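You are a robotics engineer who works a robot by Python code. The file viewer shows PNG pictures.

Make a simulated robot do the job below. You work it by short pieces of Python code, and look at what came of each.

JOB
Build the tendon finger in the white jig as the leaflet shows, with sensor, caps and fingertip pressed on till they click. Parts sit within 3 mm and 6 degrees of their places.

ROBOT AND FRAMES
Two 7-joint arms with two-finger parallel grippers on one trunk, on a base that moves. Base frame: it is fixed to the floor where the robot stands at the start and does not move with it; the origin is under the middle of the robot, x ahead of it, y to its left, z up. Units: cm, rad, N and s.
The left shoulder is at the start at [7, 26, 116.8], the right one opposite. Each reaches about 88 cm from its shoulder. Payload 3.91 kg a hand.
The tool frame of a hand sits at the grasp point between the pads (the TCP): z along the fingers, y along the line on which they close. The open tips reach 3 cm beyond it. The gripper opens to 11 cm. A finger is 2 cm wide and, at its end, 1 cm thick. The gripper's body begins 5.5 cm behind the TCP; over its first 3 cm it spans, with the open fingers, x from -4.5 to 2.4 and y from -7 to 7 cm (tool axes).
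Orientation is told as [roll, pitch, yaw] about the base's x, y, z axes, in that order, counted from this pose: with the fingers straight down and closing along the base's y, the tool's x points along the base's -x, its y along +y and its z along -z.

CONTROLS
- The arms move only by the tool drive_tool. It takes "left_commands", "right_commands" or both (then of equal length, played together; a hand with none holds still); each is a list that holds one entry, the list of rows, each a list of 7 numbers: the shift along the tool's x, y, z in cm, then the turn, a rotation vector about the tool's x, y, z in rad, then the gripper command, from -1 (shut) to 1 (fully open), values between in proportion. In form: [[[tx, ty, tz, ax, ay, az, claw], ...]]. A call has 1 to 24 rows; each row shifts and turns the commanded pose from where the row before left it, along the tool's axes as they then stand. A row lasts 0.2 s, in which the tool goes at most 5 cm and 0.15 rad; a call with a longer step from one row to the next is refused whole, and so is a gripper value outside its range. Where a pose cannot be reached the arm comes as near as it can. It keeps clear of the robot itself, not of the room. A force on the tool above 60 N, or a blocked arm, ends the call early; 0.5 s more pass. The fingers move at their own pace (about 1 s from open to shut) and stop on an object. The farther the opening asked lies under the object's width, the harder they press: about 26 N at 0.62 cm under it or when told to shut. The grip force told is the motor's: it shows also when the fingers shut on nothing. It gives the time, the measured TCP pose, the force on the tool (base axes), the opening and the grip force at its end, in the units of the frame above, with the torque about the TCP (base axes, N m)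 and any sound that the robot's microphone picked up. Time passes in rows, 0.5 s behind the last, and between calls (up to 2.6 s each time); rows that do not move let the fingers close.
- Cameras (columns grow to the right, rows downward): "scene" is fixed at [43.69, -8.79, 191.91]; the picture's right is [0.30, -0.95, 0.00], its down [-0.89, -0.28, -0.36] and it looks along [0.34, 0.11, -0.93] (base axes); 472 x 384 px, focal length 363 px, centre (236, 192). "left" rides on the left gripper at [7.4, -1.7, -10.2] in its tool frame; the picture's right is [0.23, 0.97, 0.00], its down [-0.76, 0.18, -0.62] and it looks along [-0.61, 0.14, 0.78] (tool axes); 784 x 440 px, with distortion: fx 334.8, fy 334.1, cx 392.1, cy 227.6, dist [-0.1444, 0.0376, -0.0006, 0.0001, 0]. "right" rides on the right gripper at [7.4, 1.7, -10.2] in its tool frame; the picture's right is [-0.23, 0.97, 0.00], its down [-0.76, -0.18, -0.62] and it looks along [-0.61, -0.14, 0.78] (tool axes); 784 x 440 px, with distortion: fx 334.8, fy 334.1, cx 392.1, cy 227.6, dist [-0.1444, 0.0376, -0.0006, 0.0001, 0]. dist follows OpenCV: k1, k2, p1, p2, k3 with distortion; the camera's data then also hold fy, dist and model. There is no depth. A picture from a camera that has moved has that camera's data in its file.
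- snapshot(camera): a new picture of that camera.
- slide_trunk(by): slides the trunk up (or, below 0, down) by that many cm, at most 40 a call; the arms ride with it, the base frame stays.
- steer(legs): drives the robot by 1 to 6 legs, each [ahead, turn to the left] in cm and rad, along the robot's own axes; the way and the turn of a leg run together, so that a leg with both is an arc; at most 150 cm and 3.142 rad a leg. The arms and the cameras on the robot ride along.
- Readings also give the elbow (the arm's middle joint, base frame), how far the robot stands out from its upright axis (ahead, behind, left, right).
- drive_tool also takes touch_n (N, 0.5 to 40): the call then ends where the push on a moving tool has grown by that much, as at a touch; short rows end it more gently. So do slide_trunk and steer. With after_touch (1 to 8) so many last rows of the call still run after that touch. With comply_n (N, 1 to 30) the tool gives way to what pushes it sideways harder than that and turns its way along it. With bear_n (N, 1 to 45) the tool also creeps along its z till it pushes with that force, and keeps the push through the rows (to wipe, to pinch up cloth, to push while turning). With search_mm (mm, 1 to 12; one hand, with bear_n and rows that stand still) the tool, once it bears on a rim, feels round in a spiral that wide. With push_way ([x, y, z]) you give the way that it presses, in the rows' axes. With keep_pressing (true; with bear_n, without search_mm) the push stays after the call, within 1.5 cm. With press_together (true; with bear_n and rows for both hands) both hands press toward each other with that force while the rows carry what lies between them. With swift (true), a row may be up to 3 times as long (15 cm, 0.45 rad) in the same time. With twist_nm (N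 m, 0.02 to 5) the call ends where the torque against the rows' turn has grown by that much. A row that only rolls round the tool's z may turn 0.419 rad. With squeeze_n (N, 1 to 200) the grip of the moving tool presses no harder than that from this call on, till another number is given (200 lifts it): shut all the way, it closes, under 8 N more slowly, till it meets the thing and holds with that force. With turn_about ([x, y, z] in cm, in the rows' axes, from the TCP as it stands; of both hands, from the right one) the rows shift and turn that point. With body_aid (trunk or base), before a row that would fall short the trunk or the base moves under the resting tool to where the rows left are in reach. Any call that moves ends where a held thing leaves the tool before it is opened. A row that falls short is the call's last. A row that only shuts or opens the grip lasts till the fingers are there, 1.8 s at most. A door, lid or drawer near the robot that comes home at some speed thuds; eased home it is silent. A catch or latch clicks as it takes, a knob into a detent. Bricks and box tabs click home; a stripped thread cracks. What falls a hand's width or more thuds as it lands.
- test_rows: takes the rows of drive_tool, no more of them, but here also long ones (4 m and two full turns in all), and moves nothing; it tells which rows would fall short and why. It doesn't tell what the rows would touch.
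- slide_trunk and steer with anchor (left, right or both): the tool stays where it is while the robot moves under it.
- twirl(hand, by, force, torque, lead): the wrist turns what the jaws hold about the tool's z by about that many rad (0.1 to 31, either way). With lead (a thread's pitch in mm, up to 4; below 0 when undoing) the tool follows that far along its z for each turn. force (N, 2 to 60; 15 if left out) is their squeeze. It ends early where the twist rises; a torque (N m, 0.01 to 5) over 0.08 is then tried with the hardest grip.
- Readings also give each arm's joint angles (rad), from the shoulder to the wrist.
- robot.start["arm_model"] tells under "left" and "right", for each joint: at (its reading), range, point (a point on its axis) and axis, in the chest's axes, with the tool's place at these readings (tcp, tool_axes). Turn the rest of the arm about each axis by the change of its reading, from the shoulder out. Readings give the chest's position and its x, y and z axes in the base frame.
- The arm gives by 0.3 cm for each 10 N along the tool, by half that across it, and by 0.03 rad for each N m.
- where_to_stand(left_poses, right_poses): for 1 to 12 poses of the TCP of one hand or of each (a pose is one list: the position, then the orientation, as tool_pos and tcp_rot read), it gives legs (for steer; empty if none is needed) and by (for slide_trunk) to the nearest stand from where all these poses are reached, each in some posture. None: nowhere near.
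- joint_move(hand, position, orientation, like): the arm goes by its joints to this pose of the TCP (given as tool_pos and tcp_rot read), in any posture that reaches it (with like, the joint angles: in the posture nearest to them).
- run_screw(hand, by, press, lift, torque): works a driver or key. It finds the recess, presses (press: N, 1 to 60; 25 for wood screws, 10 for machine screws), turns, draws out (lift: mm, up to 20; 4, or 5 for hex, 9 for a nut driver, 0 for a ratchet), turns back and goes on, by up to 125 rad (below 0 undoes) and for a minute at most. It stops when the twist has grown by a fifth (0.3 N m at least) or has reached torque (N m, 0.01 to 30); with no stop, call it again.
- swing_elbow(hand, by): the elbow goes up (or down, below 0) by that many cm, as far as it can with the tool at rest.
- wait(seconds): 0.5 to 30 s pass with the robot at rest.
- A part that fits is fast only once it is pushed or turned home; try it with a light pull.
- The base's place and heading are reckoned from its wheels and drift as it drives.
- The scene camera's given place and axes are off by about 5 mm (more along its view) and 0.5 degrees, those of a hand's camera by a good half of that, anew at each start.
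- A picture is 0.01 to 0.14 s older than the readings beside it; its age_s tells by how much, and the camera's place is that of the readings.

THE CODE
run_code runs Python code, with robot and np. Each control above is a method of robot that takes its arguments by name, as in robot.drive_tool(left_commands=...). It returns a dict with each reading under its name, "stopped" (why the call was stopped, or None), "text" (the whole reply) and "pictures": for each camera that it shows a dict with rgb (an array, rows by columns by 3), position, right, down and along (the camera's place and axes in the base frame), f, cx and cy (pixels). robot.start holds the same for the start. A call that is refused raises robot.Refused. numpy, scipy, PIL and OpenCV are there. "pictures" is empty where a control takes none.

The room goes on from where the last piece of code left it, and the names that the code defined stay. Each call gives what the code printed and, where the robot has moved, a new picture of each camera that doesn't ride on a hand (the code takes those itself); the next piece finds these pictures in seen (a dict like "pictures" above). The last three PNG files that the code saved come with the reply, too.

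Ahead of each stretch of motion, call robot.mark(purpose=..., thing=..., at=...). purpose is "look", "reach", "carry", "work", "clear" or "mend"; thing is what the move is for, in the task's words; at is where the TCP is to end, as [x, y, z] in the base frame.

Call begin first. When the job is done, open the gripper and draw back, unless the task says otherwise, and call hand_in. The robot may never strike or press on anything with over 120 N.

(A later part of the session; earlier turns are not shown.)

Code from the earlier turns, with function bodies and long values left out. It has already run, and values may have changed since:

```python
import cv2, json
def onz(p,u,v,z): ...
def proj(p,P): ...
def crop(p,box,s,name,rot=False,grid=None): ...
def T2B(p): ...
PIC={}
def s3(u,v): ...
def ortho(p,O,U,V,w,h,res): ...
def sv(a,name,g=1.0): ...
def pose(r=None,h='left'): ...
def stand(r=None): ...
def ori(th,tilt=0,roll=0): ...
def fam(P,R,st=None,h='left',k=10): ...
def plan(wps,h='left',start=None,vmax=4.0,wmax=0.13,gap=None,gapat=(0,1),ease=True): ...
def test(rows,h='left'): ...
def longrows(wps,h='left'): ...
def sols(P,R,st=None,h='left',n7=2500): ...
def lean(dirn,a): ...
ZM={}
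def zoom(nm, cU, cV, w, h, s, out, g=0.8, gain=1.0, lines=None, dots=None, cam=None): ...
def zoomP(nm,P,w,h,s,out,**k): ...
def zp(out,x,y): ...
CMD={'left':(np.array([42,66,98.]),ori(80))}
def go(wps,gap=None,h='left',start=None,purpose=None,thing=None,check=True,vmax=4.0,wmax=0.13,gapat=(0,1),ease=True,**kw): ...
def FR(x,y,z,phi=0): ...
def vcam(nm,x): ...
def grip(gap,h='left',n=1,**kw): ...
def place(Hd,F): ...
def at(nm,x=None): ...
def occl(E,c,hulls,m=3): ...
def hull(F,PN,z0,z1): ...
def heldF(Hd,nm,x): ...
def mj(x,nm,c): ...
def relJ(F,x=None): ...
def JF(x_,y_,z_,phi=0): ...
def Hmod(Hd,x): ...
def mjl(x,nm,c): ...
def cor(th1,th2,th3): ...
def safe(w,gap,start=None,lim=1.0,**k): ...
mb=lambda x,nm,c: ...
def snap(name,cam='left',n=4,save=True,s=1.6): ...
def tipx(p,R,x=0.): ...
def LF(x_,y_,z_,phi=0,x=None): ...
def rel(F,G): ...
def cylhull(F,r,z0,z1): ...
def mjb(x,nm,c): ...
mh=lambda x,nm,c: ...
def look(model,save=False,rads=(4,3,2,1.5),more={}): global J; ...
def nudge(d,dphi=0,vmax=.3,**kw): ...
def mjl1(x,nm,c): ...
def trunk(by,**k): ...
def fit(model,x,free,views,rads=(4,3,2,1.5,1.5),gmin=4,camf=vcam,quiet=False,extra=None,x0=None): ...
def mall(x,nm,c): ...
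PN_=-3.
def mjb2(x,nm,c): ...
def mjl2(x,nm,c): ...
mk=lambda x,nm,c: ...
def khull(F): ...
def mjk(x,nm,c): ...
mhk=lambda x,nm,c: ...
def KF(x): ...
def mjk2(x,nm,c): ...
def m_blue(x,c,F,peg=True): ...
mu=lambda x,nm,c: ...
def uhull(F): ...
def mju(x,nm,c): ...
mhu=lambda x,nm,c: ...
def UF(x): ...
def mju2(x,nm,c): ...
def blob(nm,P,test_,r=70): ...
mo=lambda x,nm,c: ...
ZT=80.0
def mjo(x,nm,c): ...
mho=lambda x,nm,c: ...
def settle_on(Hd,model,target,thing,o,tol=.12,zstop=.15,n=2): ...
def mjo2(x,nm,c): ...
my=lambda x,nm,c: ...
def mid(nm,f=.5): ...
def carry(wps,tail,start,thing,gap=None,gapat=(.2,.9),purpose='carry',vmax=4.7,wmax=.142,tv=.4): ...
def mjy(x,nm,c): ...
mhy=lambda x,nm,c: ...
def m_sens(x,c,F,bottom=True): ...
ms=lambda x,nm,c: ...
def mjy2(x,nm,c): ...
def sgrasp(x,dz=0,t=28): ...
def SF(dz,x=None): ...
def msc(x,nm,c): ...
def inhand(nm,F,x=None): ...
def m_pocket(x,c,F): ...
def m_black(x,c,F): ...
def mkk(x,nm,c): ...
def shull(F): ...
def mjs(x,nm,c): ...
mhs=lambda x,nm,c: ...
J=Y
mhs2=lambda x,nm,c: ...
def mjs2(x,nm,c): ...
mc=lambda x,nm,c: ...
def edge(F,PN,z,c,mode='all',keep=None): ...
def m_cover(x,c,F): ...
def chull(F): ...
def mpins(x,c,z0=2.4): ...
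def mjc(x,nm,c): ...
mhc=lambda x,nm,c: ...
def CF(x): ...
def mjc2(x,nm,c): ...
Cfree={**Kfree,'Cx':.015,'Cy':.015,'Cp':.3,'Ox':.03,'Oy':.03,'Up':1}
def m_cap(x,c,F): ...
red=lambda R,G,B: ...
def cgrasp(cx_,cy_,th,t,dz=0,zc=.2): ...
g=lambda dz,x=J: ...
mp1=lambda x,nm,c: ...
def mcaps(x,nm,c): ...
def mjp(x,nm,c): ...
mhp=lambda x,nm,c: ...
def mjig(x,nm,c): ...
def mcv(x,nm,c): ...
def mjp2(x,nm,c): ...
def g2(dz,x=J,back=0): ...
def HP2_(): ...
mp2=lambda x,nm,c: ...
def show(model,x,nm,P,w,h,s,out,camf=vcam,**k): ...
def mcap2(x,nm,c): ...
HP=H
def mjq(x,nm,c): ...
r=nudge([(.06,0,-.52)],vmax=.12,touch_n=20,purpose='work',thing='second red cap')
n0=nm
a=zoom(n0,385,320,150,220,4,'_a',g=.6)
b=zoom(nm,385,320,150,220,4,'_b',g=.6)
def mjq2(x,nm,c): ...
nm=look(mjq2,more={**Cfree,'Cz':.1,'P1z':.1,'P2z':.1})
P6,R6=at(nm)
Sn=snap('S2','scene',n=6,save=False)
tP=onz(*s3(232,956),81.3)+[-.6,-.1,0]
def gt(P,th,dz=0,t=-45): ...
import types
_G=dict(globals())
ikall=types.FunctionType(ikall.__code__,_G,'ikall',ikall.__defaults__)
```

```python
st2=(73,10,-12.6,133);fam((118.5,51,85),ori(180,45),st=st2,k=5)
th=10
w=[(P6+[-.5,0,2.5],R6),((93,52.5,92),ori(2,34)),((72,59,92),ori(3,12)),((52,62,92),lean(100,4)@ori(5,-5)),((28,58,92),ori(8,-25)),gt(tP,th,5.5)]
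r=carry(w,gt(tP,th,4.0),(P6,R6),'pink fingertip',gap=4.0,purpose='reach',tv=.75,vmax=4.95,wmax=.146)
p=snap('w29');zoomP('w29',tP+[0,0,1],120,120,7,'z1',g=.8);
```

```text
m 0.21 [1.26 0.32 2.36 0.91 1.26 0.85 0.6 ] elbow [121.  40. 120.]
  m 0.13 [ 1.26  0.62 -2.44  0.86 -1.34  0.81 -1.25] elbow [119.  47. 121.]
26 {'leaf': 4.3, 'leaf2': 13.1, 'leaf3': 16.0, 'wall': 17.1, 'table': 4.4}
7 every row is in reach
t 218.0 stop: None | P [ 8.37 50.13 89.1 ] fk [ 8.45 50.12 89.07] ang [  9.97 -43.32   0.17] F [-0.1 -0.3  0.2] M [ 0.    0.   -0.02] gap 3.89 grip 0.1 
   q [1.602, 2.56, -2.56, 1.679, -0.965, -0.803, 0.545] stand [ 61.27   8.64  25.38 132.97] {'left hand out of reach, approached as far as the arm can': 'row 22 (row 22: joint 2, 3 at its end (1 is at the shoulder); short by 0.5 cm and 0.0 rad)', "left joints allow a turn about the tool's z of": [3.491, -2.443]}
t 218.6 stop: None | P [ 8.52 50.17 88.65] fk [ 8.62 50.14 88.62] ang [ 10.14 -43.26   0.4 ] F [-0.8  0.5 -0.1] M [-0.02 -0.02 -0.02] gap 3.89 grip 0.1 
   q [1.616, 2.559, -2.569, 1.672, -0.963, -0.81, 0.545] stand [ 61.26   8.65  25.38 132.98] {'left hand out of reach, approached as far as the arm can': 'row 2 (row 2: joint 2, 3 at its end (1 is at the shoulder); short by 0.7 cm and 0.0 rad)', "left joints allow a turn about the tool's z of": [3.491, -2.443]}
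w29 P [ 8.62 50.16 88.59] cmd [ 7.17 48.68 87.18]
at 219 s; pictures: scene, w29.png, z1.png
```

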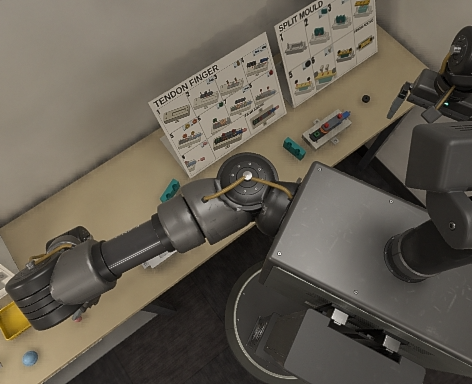

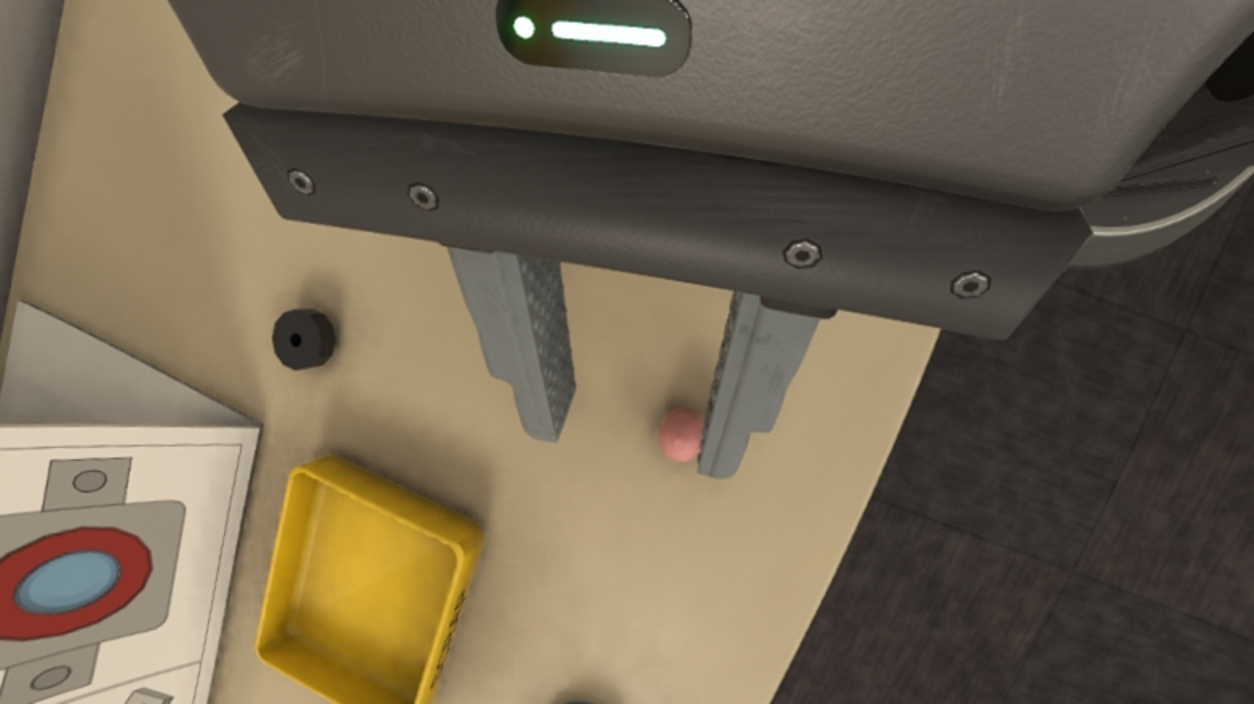

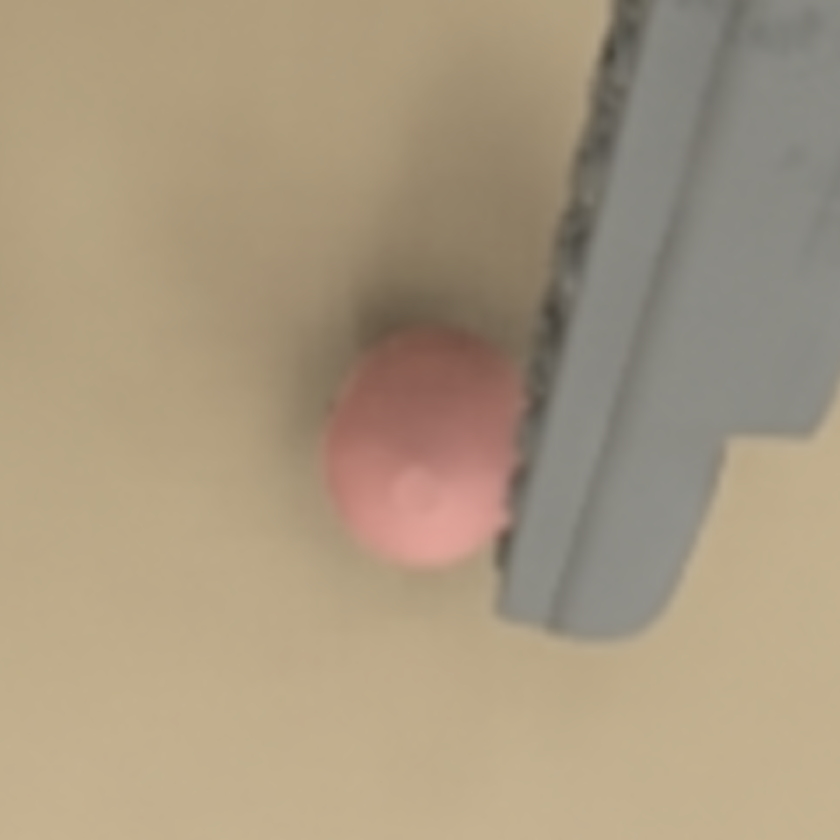

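```python
CMD['left']=at('w29')
print(onz(*zp('z1',419,489),ZT+2.6),onz(*zp('z1',419,489),ZT+2.9))
def famC(P,R,st):
    Q,m=sols(P,R,st,n7=6000);k=(Q[:,0]>0.3)&(Q[:,2]<-0.6)&(Q[:,4]<0.0)&(Q[:,1]>1.6 if P[0]<50 else True)
    if not k.any(): return -1,None
    i=np.argmax(np.where(k,m,-9));return round(m[i],2),Q[i].round(2)
st=stand()
for zc in(133,128,124,120):
    for th_ in(10,30,50): print(zc,th_,famC(*gt(tP,th_),(st[0],st[1],st[2],zc)),famC(*gt(tP,th_,6),(st[0],st[1],st[2],zc))[0])
for zc in(133,126,120):
    for s_ in((73,10,-12.6),(78,10,-15),(80,9,-25),(84,9,-25)): print(zc,s_,famC(np.array((118.5,51,85)),ori(180,45),(*s_,zc)),famC(np.array((121,51,85)),ori(180,45),(*s_,zc))[0])
```

```text
[ 5.617 48.277 82.6  ] [ 5.699 48.287 82.9  ]
133 10 (-1, None) -1
133 30 (np.float64(0.02), array([ 1.9 ,  2.55, -2.55,  1.25, -1.19, -0.71,  0.65])) 0.06
133 50 (np.float64(0.09), array([ 2.04,  2.47, -2.47,  0.86, -1.37, -0.57,  0.71])) 0.07
128 10 (-1, None) 0.03
128 30 (np.float64(0.05), array([ 1.73,  2.51, -2.51,  1.42, -1.25, -0.63,  0.8 ])) 0.1
128 50 (np.float64(0.06), array([ 1.83,  2.43, -2.5 ,  1.1 , -1.4 , -0.39,  0.91])) 0.1
124 10 (np.float64(0.01), array([ 1.5 ,  2.56, -2.56,  1.74, -0.95, -0.79,  0.59])) 0.06
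124 30 (np.float64(0.09), array([ 1.58,  2.48, -2.48,  1.54, -1.25, -0.55,  0.89])) 0.14
124 50 (np.float64(0.08), array([ 1.66,  2.39, -2.48,  1.26, -1.38, -0.28,  1.01])) 0.15
120 10 (np.float64(0.04), array([ 1.34,  2.52, -2.52,  1.84, -0.94, -0.72,  0.68])) 0.09
120 30 (np.float64(0.12), array([ 1.41,  2.45, -2.45,  1.66, -1.21, -0.46,  0.96])) 0.17
120 50 (np.float64(0.12), array([ 1.48,  2.37, -2.44,  1.39, -1.34, -0.17,  1.08])) 0.2
133 (73, 10, -12.6) (np.float64(0.13), array([ 1.26,  0.62, -2.44,  0.86, -1.34,  0.81, -1.25])) -1
133 (78, 10, -15) (np.float64(0.23), array([ 1.29,  0.86, -2.33,  1.25, -1.23,  0.59, -1.02])) 0.2
133 (80, 9, -25) (np.float64(0.31), array([ 1.19,  1.17, -2.25,  1.44, -1.15,  0.47, -0.98])) 0.29
133 (84, 9, -25) (np.float64(0.35), array([ 1.13,  1.25, -2.21,  1.58, -1.11,  0.38, -0.91])) 0.33
126 (73, 10, -12.6) (np.float64(0.1), array([ 1.49,  0.74, -2.47,  1.16, -1.37,  0.75, -1.13])) 0.04
126 (78, 10, -15) (np.float64(0.16), array([ 1.52,  0.95, -2.41,  1.48, -1.31,  0.58, -0.95])) 0.14
126 (80, 9, -25) (np.float64(0.17), array([ 1.5 ,  1.29, -2.39,  1.64, -1.29,  0.45, -0.94])) 0.16
126 (84, 9, -25) (np.float64(0.19), array([ 1.48,  1.38, -2.37,  1.77, -1.27,  0.36, -0.87])) 0.18
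120 (73, 10, -12.6) (np.float64(0.04), array([ 1.67,  0.79, -2.52,  1.33, -1.42,  0.76, -1.1 ])) 0.0
120 (78, 10, -15) (np.float64(0.08), array([ 1.73,  1.  , -2.48,  1.62, -1.39,  0.61, -0.92])) 0.07
120 (80, 9, -25) (-1, None) 0.01
120 (84, 9, -25) (-1, None) -1
at 219 s; pictures: none, as the robot has not moved
```

```python
tP=np.array([5.63,48.28,ZT]);th=48
assert 'every' in test(plan([gt(tP,th,3.0),gt(tP,th,0)],start=CMD['left'],vmax=1,wmax=.12)[0])['text']
r=go([gt(tP,th,3.0)],vmax=1,wmax=.12,purpose='reach',thing='pink fingertip')
p=snap('w30');zoomP('w30',tP+[0,0,1],110,110,7,'z1',g=.8)
up=np.array([0,.5,.866]);Ob=np.array([98.9,64.9,80.])
sv(np.vstack([1.3*ortho(PIC[n_],Ob+[-7,0,0]+5.7*up,[1,0,0],-up,6,3,150) for n_ in('v24','v50')]),'z2.png')
```

```text
11 every row is in reach
t 220.6 stop: None | P [ 6.52 49.34 86.2 ] fk [ 6.61 49.32 86.24] ang [ 47.67 -44.98  -0.46] F [ 0.4  0.4 -0.4] M [-0.   -0.01 -0.01] gap 3.89 grip 0.0 
   q [1.89, 2.44, -2.529, 1.059, -1.367, -0.445, 0.85] stand [ 61.27   8.62  25.38 132.98] {"left joints allow a turn about the tool's z of": [3.84, -2.269]}
w30 P [ 6.59 49.39 86.18] cmd [ 6.58 49.33 86.18]
at 221 s; pictures: scene, w30.png, z1.png, z2.png
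```

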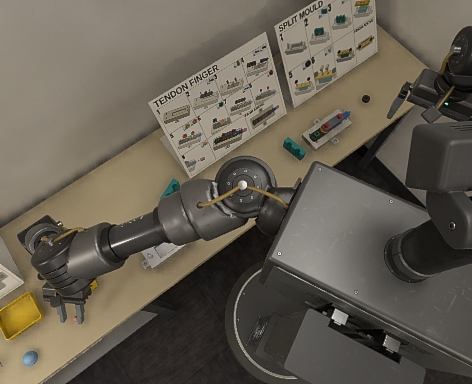

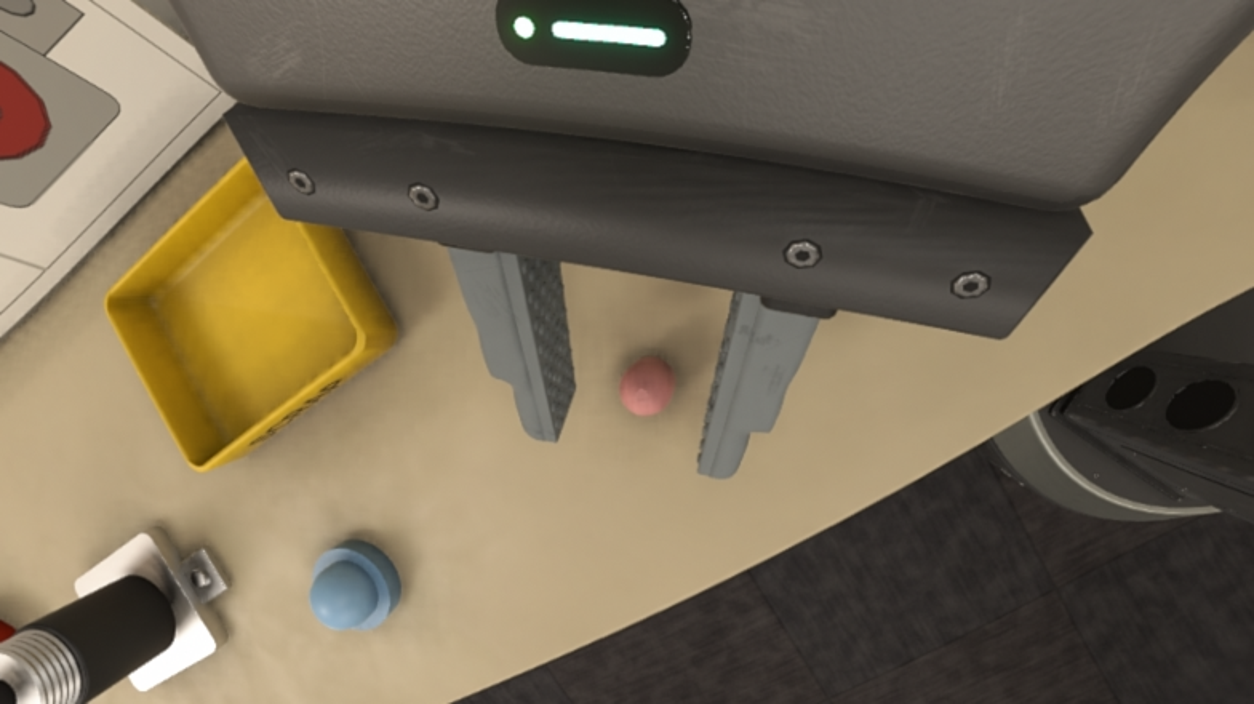

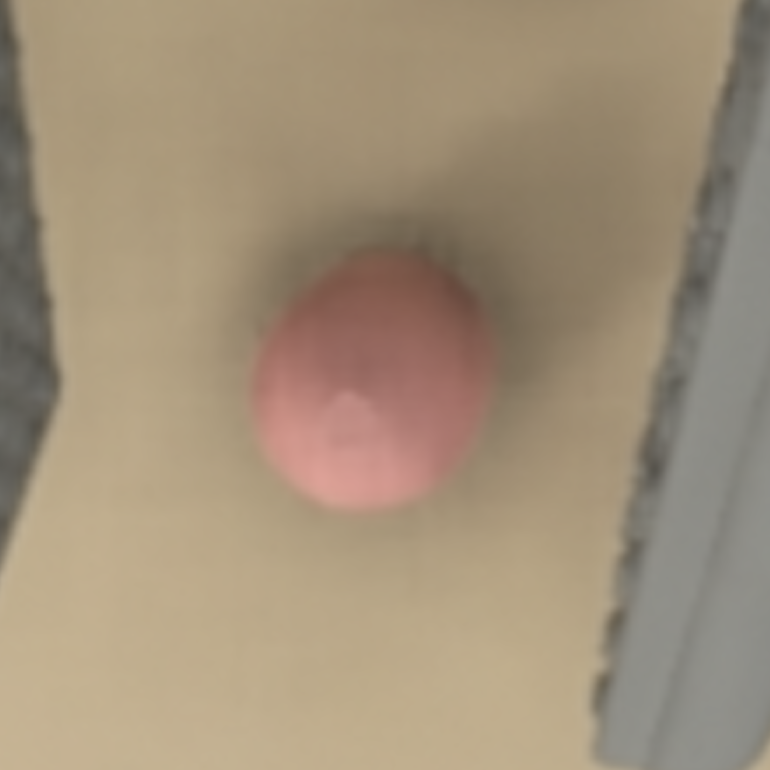

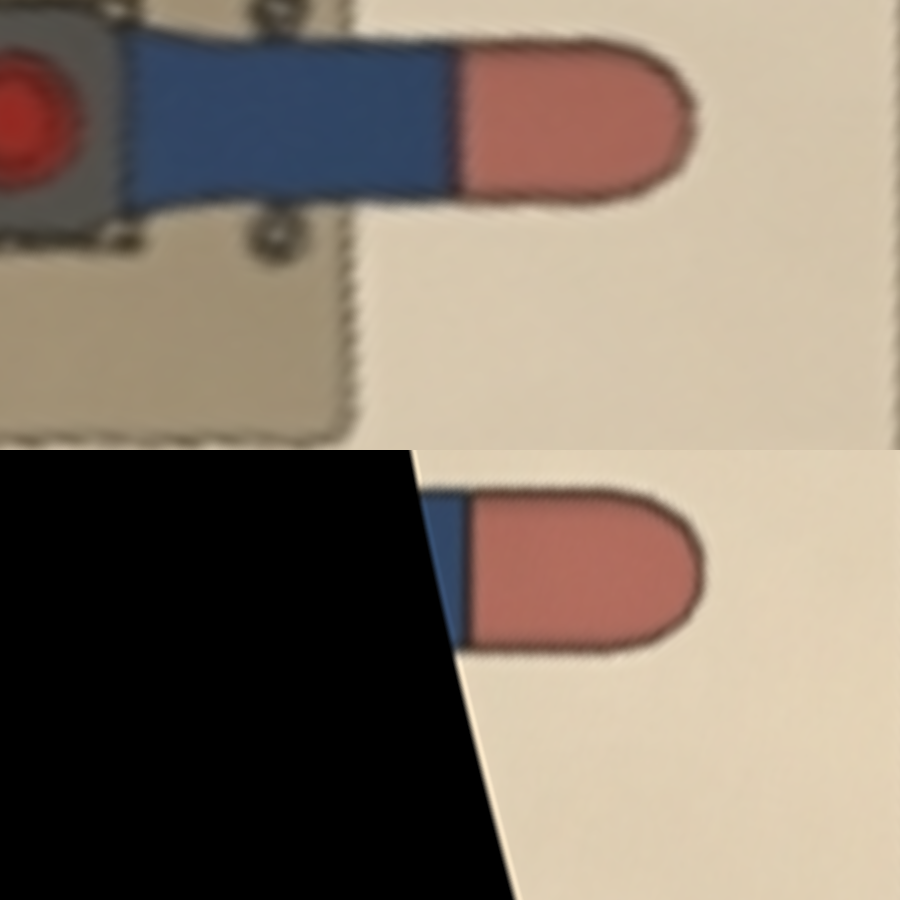

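```python
import inspect
names=['ori','gt','tipp','tipx','pose','stand','rep','plan','go','carry','nudge','grip','snap','at','look','vfree','fit','show','zoom','zoomP','zp','px','onz','tri','proj','blob','FR','UF','JF','rel','inhand','heldF','Hmod','place','circ','sil','edge','cylhull','mjq2','fam','famC','test','longrows','safe','clearance']
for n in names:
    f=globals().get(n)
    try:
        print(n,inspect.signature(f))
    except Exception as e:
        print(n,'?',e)
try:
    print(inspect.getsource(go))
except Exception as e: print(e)
print(pose(),stand())
print(sorted(PIC.keys())[-40:])
from PIL import Image
Image.fromarray(PIC['w30']['rgb']).save('w30.png')
print(PIC['w30'].keys())
```

```text
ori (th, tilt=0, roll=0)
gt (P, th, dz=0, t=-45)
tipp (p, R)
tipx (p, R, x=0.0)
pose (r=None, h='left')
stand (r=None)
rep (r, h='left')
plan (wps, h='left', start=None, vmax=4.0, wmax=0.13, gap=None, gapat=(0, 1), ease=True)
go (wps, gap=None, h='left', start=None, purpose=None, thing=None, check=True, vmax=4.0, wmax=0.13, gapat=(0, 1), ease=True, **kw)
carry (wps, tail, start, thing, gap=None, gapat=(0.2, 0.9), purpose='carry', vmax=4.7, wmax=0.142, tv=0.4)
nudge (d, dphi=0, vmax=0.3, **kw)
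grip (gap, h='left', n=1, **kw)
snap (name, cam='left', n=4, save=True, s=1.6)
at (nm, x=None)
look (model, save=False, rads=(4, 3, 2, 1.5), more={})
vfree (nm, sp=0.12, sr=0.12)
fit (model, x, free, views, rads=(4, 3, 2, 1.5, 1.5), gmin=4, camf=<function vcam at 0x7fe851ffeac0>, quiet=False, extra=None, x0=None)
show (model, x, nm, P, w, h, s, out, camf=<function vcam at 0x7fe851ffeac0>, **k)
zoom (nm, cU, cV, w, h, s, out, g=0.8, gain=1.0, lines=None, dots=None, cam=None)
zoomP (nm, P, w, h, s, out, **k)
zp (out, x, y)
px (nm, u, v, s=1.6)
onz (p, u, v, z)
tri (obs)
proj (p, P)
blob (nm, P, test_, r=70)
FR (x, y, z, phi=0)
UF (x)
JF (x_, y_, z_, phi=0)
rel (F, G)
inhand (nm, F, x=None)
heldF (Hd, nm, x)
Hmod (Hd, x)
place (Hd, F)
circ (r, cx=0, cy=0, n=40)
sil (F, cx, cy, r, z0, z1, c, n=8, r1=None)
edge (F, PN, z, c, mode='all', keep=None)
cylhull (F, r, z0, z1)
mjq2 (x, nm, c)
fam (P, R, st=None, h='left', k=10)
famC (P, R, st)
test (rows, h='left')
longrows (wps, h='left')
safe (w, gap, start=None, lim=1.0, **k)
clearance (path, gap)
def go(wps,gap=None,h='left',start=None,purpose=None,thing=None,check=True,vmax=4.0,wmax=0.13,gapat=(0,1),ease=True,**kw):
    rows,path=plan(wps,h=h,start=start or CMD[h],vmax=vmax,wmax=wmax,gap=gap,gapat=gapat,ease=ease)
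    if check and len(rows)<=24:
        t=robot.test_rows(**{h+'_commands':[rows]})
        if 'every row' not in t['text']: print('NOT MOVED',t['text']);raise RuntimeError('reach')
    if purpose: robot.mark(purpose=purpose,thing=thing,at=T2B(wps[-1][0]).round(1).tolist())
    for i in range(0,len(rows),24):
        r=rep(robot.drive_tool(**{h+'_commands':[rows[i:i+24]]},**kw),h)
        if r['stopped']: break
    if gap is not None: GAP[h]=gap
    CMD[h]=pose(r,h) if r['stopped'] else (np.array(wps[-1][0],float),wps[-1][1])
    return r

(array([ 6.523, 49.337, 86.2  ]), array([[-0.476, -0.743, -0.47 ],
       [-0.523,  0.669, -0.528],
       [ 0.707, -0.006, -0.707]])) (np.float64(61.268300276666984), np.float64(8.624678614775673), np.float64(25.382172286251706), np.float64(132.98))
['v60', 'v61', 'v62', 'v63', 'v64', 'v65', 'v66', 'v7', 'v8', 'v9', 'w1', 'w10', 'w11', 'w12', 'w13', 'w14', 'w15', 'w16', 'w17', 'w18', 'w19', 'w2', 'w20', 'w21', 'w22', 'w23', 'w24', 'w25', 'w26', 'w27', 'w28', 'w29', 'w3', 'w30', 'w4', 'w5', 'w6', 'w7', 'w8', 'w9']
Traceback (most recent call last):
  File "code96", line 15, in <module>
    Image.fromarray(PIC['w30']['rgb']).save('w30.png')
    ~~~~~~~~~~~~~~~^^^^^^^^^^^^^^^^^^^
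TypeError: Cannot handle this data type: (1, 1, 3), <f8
at 221 s; pictures: none, as the robot has not moved
```

```python
Image.fromarray(PIC['w30']['rgb'].clip(0,255).astype(np.uint8)).resize((1568,880)).save('w30.png')
```

```text
at 221 s; pictures: w30.png
```

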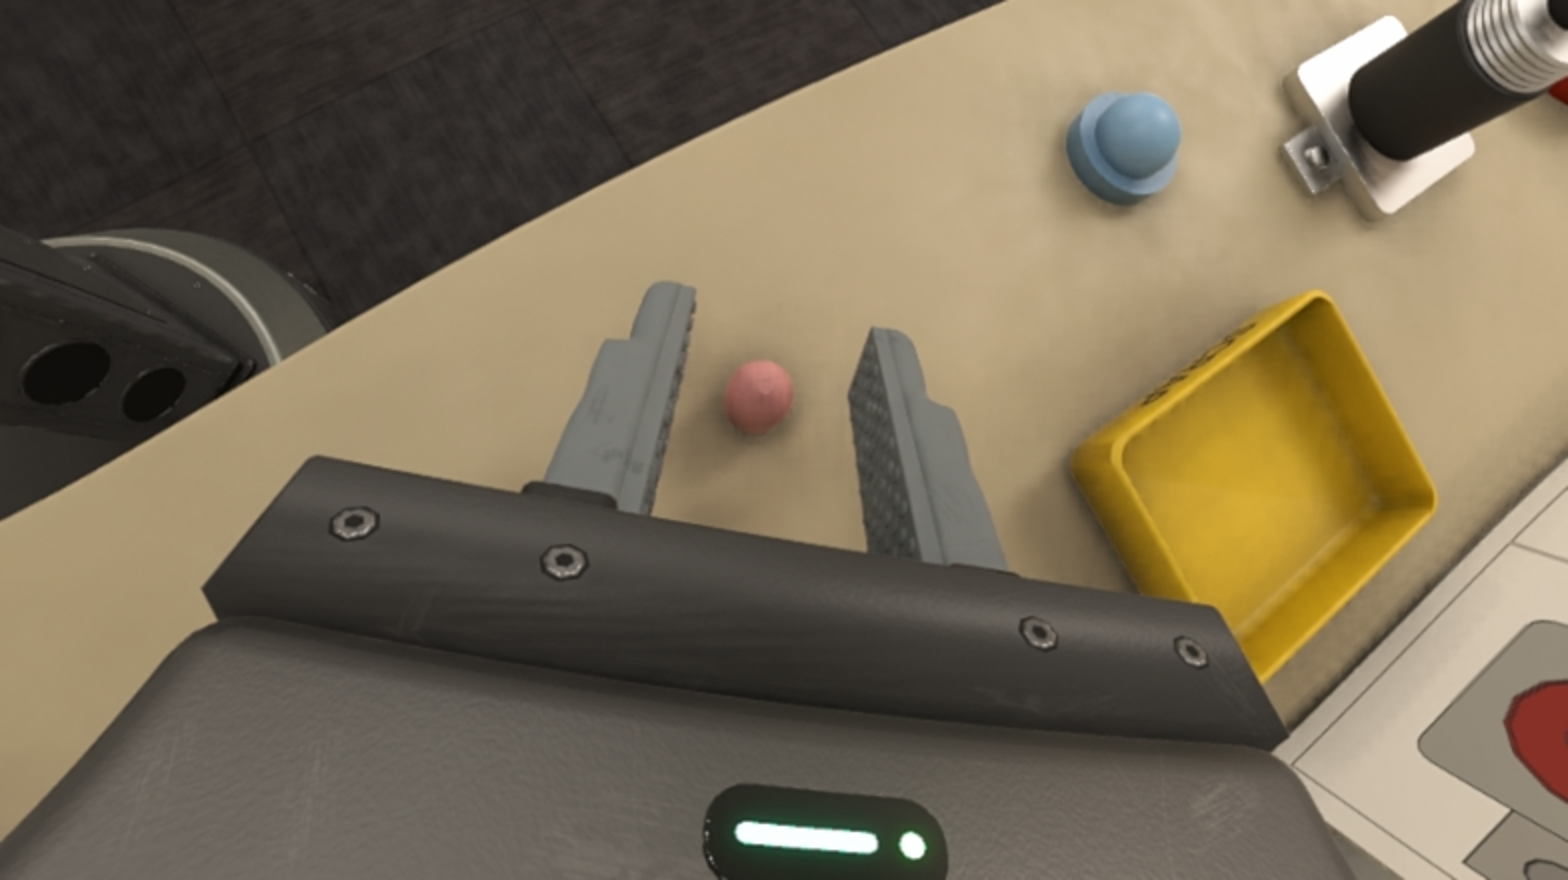

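```python
zoomP('w30',[5.63,48.28,81.2],70,70,12,'a')
zoomP('w29',[5.63,48.28,81.2],70,70,12,'b')
for k in ['w28','w29','w30']: print(k,PIC[k]['position'],PIC[k]['P'])
```

```text
w28 [42.527 72.446 85.29 ] [51.892 81.395 82.961]
w29 [ 10.786  48.921 101.51 ] [ 8.62  50.156 88.587]
w30 [ 9.214 50.129 99.051] [ 6.587 49.387 86.176]
at 221 s; pictures: a.png, b.png
```

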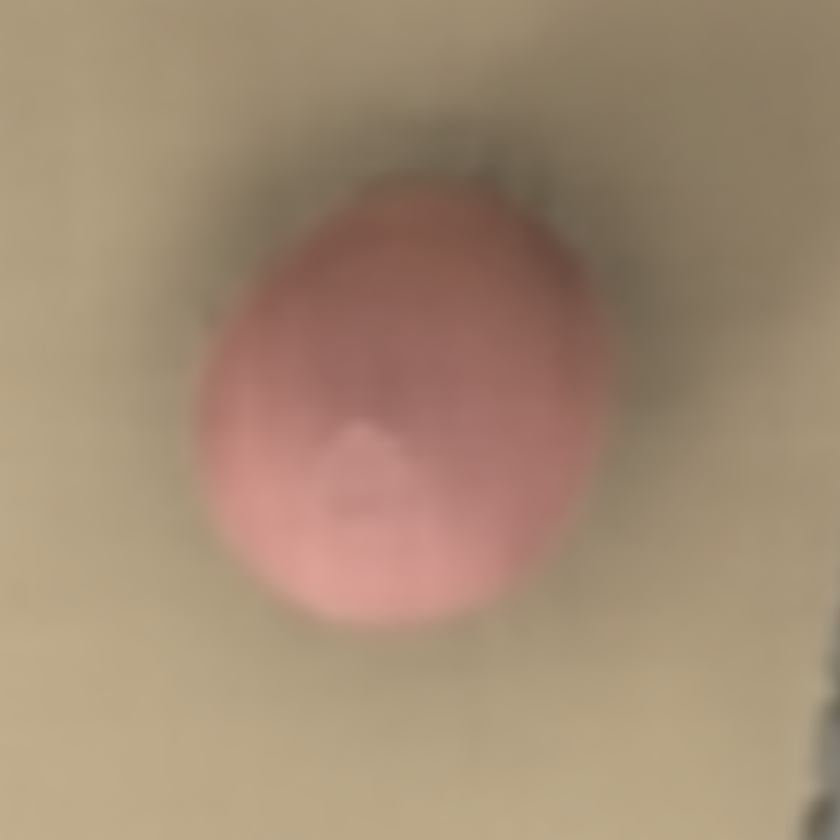

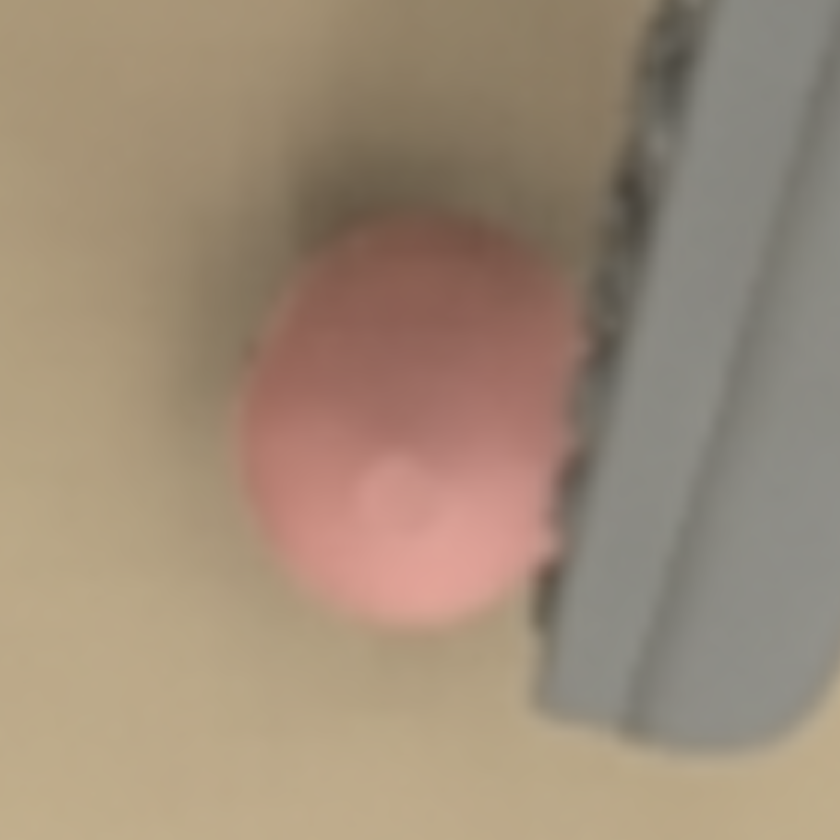

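```python
X=np.array([5.63,48.28,81.3])
L=[]
for k,p in PIC.items():
    if 'P' not in p: continue
    v=X-p['position']
    if v@p['along']<=0.5*np.linalg.norm(v): continue
    u=proj(p,X)[0]
    if 10<u[0]<774 and 10<u[1]<430:
        c=p['rgb'][int(u[1]),int(u[0])]
        print(k,u.round(),np.linalg.norm(v).round(1),'elev',np.degrees(np.arcsin(-v[2]/np.linalg.norm(v))).round(),c.round())
        L.append((k,np.linalg.norm(v),c))
ims=[]
for k,d,c in L:
    if c[0]>c[1]*1.2:
        w=335*5/d;im=zoomP(k,X,w,w,300/w,'_t');im=cv2.resize(im,(300,300));cv2.putText(im,k,(5,20),0,.7,(0,0,0),2);ims.append(im)
while len(ims)%5: ims.append(np.zeros((300,300,3),np.uint8))
Image.fromarray(np.vstack([np.hstack(ims[i:i+5]) for i in range(0,len(ims),5)])).save('a.png')
```

```text
w29 [357. 168.] 20.9 elev 76.0 [154.  98.  89.]
w30 [378. 196.] 18.2 elev 77.0 [150.  96.  89.]
at 221 s; pictures: a.png
```

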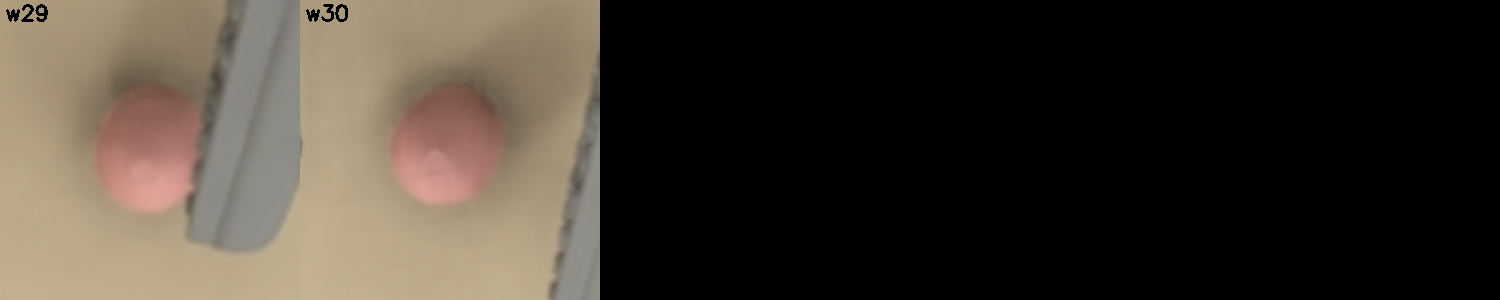

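```python
print(list(PIC.keys()))
def tipoutline(F,r,hc,hd,c,n=60):
    # silhouette via convex hull of surface points
    t=np.linspace(0,2*np.pi,120,endpoint=False);prof=[(r,0),(r,hc)]+[(r*np.cos(a),hc+hd*np.sin(a)) for a in np.linspace(0.05,1.5,24)]
    X=np.vstack([np.c_[rr*np.cos(t),rr*np.sin(t),0*t+z] for rr,z in prof])@F[1].T+F[0]
    uv=proj(c,X);H=cv2.convexHull(uv.astype(np.float32),returnPoints=False)[:,0]
    return uv[H]
def pinkedge(nm,c0,R=28,n=72):
    im=PIC[nm]['rgb'].astype(np.float32);f=(im[...,0]-im[...,1])/(im.sum(2)+1e-3)
    out=[]
    for a in np.linspace(0,2*np.pi,n,endpoint=False):
        s=np.arange(5,R,.1);u=c0[0]+s*np.cos(a);v=c0[1]+s*np.sin(a)
        g=cv2.remap(f,u[None].astype(np.float32),v[None].astype(np.float32),cv2.INTER_LINEAR)[0]
        dg=-np.gradient(cv2.GaussianBlur(g[None],(0,0),7)[0]);i=np.argmax(dg);out.append((u[i],v[i],dg[i],g[min(i+30,len(g)-1)]))
    return np.array(out)
def pdist(H,Q):
    d=np.roll(H,-1,0)-H;n_=np.c_[d[:,1],-d[:,0]]/np.linalg.norm(d,axis=1)[:,None];n_*=np.sign(((H-H.mean(0))*n_).sum(1))[:,None]
    return ((Q[:,None]-H[None])*n_).sum(2).max(1)
from scipy.optimize import least_squares
E={k:pinkedge(k,proj(PIC[k],X)[0]) for k in('w29','w30')}
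E={k:e[e[:,3]>0.02] for k,e in E.items()}
top={'w30':zp('a',365,470)[1:],'w29':zp('b',398,497)[1:]}
print(ZM['a'],top)
for k in E:
    def res(v):
        c=vcam(k,J);F=FR(v[0],v[1],ZT)
        return np.r_[pdist(tipoutline(F,v[2],v[3],v[4],c),E[k][:,:2]),(proj(c,F[0]+[0,0,v[3]+v[4]])[0]-top[k])*2,(v[3]-1.5)*2,(v[4]-1.1)*2]
    s=least_squares(res,[5.63,48.28,.9,1.5,1.1],loss='soft_l1',f_scale=.4,diff_step=1e-4);print(k,s.x.round(3),np.abs(s.fun).mean().round(2),s.fun[-4:].round(2))
    if k=='w30': sT=s.x
zoomP('w30',X,70,70,12,'c',dots=np.vstack([tipoutline(FR(sT[0],sT[1],ZT),*sT[2:],vcam('w30',J))[::2],E['w30'][:,:2]]))
```

```text
['v0', 'r0', 'S', 'L0', 'R0', 'v1', 'v2', 'v3', 'v4', 'v5', 'v6', 'v7', 'v8', 'v9', 'v10', 'v11', 'v12', 'v13', 'v14', 'v15', 'v16', 'v17', 'v18', 'v19', 'v20', 'w1', 'w2', 'w3', 'v21', 'v22', 'v23', 'w4', 'w5', 'w6', 'v24', 'v25', 'v26', 'v27', 'v28', 'w7', 'w8', 'w9', 'w10', 'v29', 'v30', 'v31', 'v32', 'v33', 'w11', 'w12', 'w13', 'v34', 'v35', 'v36', 'v37', 'v38', 'v39', 'w14', 'w15', 'w16', 'v40', 'v41', 'v42', 'v43', 'w17', 'w18', 'w19', 'v44', 'v45', 'v46', 'v47', 'v48', 'v49', 'w20', 'w21', 'w22', 'v50', 'v51', 'v52', 'v53', 'w23', 'w24', 'w25', 'v54', 'v55', 'v56', 'v57', 'v58', 'v59', 'w26', 'w27', 'w28', 'v60', 'v61', 'v62', 'v63', 'v64', 'v65', 'v66', 'S2', 'w29', 'w30']
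('w30', np.float64(377.4551508819463), np.float64(196.75221705389362), 840, 840, 12) {'w30': (np.float64(382.0384842152796), np.float64(192.58555038722696)), 'w29': (np.float64(358.6665261680579), np.float64(161.53874300583075))}
w29 [ 5.597 48.284  0.884  1.559  1.072] 0.19 [-0.21 -0.16  0.12 -0.06]
w30 [ 5.59  48.36   0.878  1.61   0.979] 0.13 [ 0.11 -0.17  0.22 -0.24]
at 221 s; pictures: c.png
```

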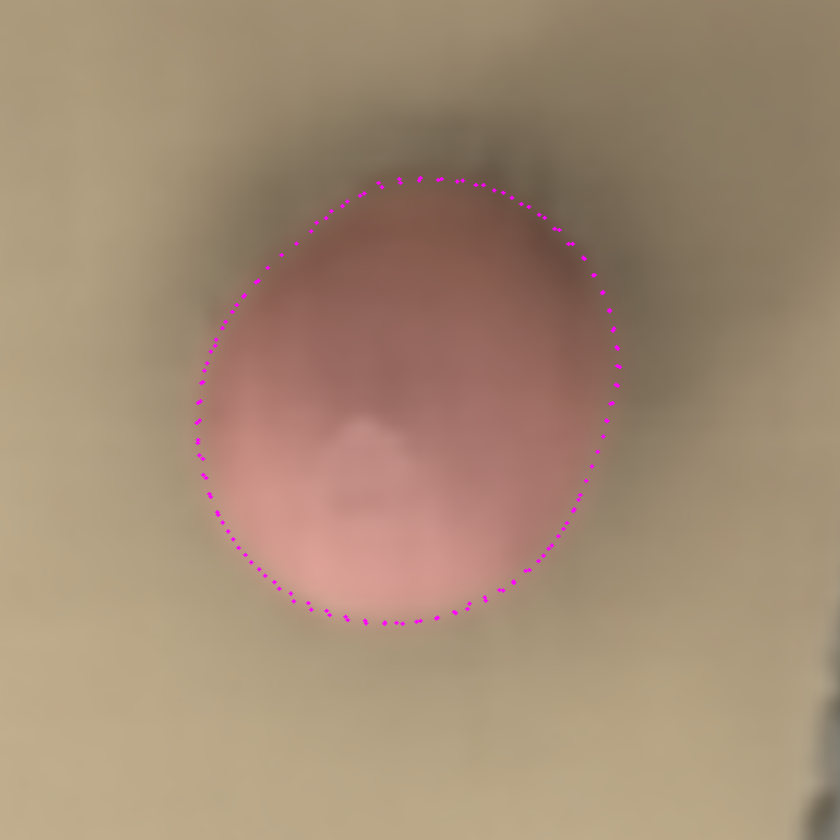

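```python
off=PIC['w30']['P']-CMD['left'][0];print(off)
tP=np.array([sT[0],sT[1],ZT]);g=gt(tP-off*[.6,.6,0],48,0)
r=go([g],gap=3.0,purpose='reach',thing='fingertip',vmax=.5,touch_n=3)
snap('w31',save=False)
def fittip(k,v0,R=30):
    c=vcam(k,J);e=pinkedge(k,proj(c,np.array([v0[0],v0[1],81.3]))[0],R=R);e=e[e[:,3]>0.02]
    def res(v):
        F=FR(v[0],v[1],ZT)
        return np.r_[pdist(tipoutline(F,v[2],v[3],v[4],c),e[:,:2]),(v[3]-1.6)*4,(v[4]-1.0)*4]
    s=least_squares(res,v0,loss='soft_l1',f_scale=.4,diff_step=1e-4);print(k,len(e),s.x.round(3),np.abs(s.fun).mean().round(2))
    return s.x,e
s31,e=fittip('w31',sT,34)
print('in hand',inhand('w31',FR(s31[0],s31[1],ZT,48)))
zoomP('w31',X,200,140,6,'a',dots=tipoutline(FR(s31[0],s31[1],ZT),*s31[2:],vcam('w31',J))[::2])
```

```text
[ 0.011  0.057 -0.003]
t 222.7 stop: None | P [ 6.41 49.2  83.17] fk [ 6.6  49.28 83.22] ang [ 47.67 -45.44  -0.63] F [0.7 0.4 0.5] M [-0.02  0.02  0.01] gap 2.98 grip 0.0 
   q [2.004, 2.443, -2.58, 0.92, -1.325, -0.485, 0.764] stand [ 61.27   8.64  25.38 132.97] {"left joints allow a turn about the tool's z of": [3.665, -2.443]}
w31 P [ 6.55 49.28 83.15] cmd [ 6.53 49.38 83.18]
w31 72 [ 5.646 48.367  0.857  1.639  1.332] 0.29
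in hand (array([-1.344,  0.079,  3.129]), array([[-0.702,  0.003,  0.712],
       [-0.003,  1.   , -0.007],
       [-0.712, -0.007, -0.702]]))
at 223 s; pictures: scene, a.png
```

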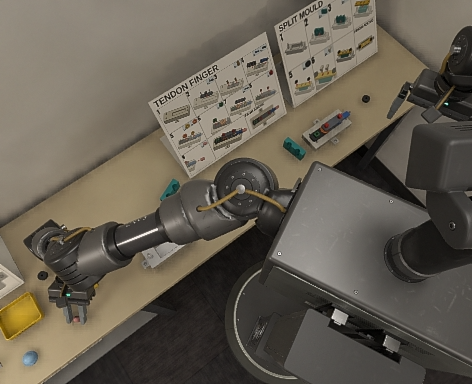

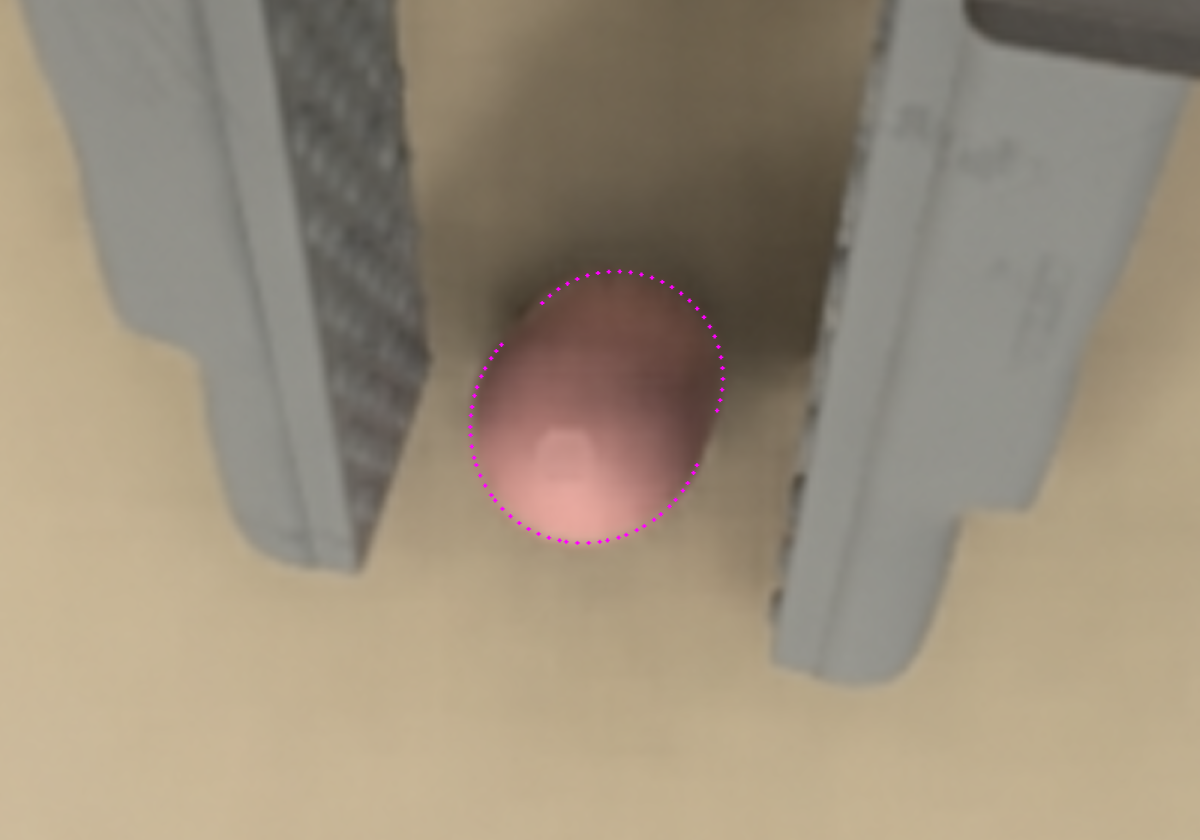

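```python
robot.mark(purpose='reach',thing='fingertip',at=T2B(CMD['left'][0]).round(1).tolist())
r=grip(0)
snap('w32',save=False)
s32,e=fittip('w32',s31,34)
print('in hand',inhand('w32',FR(s32[0],s32[1],ZT,48)))
zoomP('w32',X,120,100,9,'a',dots=tipoutline(FR(s32[0],s32[1],ZT),*s32[2:],vcam('w32',J))[::2])
zoomP('w32',X,120,100,9,'b',g=.6)
```

```text
t 223.5 stop: None | P [ 6.41 49.22 83.15] fk [ 6.6  49.26 83.21] ang [ 47.67 -45.44  -0.63] F [ 0.4  0.6 -0.1] M [-0.    0.02  0.01] gap 1.68 grip 25.8 
   q [2.005, 2.443, -2.58, 0.918, -1.325, -0.485, 0.763] stand [ 61.27   8.62  25.38 132.98] {'left_mean force': [-0.25, -0.15, 0.18], 'right_mean force': [-0.15, 0.07, 0.03], "left joints allow a turn about the tool's z of": [3.665, -2.443]}
picture not still 534
w32 P [ 6.54 49.29 83.14] cmd [ 6.53 49.38 83.18]
w32 46 [ 5.766 48.337  0.858  1.684  1.598] 0.42
in hand (array([-1.371, -0.044,  3.076]), array([[-0.702,  0.003,  0.712],
       [-0.003,  1.   , -0.007],
       [-0.712, -0.007, -0.702]]))
at 224 s; pictures: scene, a.png, b.png
```

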